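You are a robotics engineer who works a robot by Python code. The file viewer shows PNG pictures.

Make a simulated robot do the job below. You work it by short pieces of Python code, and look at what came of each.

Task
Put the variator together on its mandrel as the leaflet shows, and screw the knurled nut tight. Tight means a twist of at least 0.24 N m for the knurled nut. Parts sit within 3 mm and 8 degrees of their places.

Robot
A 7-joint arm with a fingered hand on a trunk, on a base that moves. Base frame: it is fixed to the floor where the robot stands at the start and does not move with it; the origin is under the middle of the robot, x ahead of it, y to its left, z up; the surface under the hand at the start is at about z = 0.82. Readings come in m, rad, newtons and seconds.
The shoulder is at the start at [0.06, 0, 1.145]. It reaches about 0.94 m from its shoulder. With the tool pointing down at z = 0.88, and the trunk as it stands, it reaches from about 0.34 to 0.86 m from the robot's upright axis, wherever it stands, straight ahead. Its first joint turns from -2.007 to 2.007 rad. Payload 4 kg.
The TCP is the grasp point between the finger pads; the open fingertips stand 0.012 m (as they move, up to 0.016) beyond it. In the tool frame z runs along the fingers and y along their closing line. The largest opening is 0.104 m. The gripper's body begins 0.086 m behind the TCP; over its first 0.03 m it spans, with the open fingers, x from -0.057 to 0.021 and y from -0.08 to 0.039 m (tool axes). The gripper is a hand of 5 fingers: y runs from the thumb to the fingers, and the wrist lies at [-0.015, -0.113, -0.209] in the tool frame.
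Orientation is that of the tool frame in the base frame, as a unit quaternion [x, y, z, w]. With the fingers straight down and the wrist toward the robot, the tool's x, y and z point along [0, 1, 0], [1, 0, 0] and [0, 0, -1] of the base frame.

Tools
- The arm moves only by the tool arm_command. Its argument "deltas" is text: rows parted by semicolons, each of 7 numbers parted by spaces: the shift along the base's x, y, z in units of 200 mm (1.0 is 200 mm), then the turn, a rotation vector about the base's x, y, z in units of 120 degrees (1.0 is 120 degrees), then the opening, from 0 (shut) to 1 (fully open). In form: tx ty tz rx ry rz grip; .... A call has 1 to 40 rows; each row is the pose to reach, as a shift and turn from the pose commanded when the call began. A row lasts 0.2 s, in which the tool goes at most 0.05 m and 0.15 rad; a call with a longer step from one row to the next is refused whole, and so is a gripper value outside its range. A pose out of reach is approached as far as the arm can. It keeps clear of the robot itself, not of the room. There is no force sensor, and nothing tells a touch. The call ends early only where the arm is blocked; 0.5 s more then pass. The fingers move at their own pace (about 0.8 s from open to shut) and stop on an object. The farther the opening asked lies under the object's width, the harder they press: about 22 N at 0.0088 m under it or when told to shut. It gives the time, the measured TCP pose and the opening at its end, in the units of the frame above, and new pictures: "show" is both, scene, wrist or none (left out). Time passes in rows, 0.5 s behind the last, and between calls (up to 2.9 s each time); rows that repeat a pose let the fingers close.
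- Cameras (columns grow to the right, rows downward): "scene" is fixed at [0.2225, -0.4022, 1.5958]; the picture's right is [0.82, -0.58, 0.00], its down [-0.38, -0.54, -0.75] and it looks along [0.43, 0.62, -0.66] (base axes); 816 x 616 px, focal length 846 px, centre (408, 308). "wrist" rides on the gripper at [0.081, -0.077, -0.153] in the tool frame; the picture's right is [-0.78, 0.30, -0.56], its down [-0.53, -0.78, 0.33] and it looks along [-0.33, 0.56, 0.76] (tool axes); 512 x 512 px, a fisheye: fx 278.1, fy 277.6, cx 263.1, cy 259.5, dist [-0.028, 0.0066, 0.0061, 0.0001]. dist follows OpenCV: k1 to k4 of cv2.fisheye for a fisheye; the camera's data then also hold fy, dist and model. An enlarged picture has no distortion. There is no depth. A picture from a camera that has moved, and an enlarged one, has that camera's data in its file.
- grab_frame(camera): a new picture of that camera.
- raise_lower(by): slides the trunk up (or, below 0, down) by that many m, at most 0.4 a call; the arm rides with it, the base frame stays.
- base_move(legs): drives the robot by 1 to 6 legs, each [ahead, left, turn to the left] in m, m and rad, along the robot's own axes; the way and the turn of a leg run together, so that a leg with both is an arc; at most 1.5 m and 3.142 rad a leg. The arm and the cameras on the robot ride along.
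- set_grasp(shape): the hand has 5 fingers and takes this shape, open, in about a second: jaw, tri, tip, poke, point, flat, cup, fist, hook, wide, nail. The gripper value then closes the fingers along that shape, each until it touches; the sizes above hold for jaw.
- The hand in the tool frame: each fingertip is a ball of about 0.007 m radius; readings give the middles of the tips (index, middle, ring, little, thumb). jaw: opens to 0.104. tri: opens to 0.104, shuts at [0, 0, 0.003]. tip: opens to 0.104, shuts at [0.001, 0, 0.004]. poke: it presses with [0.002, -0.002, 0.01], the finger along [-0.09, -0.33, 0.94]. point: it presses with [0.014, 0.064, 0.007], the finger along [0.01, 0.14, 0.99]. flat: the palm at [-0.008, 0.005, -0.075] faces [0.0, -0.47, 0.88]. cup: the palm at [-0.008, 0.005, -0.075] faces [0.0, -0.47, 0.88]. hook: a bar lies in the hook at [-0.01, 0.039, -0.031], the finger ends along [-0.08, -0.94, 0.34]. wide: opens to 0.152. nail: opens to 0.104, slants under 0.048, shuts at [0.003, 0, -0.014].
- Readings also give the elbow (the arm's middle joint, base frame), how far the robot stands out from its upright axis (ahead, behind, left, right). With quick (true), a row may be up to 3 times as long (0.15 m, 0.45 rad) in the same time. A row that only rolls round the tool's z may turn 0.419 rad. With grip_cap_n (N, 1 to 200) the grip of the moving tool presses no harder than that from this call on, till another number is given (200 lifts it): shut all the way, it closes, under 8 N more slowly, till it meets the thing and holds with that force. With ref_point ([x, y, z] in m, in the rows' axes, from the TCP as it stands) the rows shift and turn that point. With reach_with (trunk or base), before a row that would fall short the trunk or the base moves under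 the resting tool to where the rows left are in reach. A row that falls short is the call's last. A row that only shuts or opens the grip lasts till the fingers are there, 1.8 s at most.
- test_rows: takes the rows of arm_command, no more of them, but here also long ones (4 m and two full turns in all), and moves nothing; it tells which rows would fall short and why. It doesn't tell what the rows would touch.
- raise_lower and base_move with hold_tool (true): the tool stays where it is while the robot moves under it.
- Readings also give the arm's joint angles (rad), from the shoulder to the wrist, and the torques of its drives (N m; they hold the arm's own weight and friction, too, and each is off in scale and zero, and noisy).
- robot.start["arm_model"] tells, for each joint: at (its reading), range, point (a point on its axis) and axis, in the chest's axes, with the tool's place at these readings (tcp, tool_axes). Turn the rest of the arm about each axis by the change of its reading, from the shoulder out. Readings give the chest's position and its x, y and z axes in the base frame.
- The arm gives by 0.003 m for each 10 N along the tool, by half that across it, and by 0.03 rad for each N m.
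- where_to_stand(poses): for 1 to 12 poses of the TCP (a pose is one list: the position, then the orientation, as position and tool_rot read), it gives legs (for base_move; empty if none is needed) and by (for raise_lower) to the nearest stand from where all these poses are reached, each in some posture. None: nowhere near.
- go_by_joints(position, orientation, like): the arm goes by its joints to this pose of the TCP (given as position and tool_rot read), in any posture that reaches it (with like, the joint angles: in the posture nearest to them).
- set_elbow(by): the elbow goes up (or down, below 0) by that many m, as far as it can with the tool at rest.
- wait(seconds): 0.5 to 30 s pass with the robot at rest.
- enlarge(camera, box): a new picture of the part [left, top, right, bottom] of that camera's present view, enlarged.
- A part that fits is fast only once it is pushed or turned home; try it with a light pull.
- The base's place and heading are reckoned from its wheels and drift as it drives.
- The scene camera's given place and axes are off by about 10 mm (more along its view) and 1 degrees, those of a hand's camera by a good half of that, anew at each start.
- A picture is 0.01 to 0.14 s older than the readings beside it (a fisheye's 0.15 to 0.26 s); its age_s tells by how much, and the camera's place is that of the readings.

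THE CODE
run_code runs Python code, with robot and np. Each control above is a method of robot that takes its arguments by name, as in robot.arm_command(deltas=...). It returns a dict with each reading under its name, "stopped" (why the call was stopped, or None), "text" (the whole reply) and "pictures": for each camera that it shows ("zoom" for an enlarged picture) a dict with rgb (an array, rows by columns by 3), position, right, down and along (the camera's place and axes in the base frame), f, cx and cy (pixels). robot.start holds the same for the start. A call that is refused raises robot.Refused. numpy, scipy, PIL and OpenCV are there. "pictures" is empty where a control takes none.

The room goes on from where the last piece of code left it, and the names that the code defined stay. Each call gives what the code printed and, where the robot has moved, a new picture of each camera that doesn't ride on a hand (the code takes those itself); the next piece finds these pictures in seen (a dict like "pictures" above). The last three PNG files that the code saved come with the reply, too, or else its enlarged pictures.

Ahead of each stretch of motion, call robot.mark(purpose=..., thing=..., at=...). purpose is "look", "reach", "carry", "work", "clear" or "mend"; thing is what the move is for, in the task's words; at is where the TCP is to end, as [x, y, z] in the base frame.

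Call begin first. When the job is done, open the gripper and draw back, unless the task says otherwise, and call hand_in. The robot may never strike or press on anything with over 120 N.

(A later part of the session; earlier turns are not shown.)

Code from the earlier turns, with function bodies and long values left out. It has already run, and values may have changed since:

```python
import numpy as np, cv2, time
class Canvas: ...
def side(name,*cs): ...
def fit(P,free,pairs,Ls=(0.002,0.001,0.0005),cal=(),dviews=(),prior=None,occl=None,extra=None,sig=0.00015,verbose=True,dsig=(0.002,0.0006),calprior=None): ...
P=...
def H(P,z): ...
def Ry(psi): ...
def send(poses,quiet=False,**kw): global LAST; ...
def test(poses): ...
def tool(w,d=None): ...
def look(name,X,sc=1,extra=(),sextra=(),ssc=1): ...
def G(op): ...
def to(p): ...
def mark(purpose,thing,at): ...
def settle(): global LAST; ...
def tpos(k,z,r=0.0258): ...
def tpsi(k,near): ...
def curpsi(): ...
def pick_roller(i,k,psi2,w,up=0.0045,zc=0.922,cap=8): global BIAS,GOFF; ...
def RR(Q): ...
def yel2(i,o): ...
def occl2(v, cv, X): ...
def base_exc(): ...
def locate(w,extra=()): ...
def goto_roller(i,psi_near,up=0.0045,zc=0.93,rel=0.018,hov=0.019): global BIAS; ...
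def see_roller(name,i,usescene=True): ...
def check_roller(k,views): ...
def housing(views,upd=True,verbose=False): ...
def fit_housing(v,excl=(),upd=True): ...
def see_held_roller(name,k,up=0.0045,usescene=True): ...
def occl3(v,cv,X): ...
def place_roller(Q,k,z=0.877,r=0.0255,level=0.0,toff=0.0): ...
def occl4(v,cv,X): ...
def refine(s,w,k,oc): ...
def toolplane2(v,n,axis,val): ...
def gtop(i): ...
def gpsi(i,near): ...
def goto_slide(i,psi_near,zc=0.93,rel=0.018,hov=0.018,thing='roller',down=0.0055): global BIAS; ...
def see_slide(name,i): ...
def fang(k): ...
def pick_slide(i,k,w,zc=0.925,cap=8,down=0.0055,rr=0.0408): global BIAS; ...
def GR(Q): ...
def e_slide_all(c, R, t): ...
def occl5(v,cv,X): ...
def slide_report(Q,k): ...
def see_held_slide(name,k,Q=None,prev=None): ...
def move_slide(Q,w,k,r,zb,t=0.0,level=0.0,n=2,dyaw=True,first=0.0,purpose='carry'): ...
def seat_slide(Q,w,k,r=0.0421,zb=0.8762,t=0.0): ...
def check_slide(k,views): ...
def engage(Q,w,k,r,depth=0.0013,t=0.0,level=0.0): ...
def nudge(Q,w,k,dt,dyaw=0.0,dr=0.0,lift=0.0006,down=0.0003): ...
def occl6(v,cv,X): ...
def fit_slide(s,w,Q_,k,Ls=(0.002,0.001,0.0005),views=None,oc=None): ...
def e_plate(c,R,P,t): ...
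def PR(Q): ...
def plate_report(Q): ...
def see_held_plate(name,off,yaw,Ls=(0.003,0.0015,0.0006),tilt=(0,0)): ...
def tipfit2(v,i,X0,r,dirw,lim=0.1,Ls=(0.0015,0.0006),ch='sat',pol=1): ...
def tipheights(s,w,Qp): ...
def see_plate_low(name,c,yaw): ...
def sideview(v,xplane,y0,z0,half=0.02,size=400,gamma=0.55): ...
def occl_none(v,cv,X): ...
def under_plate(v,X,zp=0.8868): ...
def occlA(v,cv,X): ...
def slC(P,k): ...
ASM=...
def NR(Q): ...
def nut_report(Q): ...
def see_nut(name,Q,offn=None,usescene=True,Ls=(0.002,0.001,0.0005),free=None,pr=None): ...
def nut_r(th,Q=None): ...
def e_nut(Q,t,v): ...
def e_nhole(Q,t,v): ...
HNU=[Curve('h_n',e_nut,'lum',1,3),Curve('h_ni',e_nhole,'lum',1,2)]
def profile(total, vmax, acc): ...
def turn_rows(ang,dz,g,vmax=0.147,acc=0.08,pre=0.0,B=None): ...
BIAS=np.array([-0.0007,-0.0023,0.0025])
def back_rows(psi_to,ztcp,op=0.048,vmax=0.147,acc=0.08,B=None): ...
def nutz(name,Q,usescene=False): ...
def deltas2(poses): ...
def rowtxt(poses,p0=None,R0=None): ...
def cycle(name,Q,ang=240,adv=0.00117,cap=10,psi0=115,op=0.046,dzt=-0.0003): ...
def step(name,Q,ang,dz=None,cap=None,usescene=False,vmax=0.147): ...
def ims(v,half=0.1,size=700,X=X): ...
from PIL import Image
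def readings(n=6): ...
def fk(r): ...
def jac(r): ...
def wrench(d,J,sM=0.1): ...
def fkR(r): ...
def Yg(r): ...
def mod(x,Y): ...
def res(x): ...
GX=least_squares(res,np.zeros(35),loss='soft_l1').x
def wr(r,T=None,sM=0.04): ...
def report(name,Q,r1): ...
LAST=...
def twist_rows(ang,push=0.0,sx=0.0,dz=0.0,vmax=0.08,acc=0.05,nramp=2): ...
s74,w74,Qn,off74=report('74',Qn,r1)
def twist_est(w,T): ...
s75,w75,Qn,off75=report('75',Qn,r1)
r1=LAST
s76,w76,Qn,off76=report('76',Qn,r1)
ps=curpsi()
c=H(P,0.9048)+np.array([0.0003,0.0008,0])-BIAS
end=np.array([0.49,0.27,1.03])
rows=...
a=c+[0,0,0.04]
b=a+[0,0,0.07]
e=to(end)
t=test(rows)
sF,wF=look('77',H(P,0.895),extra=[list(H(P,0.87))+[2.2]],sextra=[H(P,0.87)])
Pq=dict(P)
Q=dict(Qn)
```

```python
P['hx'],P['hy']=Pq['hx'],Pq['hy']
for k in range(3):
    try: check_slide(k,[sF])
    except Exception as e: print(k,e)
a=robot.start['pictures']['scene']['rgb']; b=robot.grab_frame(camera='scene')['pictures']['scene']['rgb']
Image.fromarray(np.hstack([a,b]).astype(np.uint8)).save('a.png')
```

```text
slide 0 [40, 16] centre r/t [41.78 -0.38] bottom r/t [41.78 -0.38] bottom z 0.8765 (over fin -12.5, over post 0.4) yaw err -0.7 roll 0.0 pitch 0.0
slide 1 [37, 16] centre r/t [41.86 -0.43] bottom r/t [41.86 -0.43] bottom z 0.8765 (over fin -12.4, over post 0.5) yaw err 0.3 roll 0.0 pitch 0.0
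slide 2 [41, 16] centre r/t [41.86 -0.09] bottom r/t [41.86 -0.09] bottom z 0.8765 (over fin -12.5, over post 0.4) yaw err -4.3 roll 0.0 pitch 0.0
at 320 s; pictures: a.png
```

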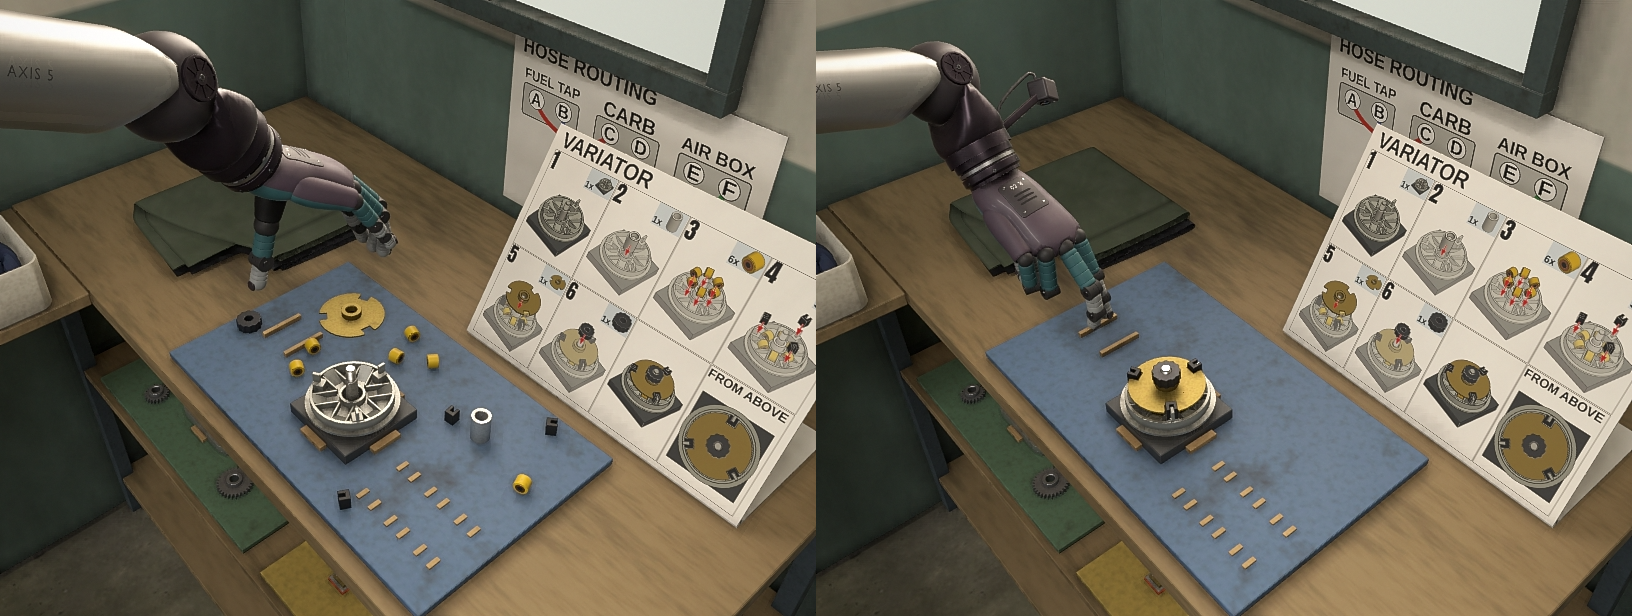

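Request:
hand_in()

```text
Handed in.
```

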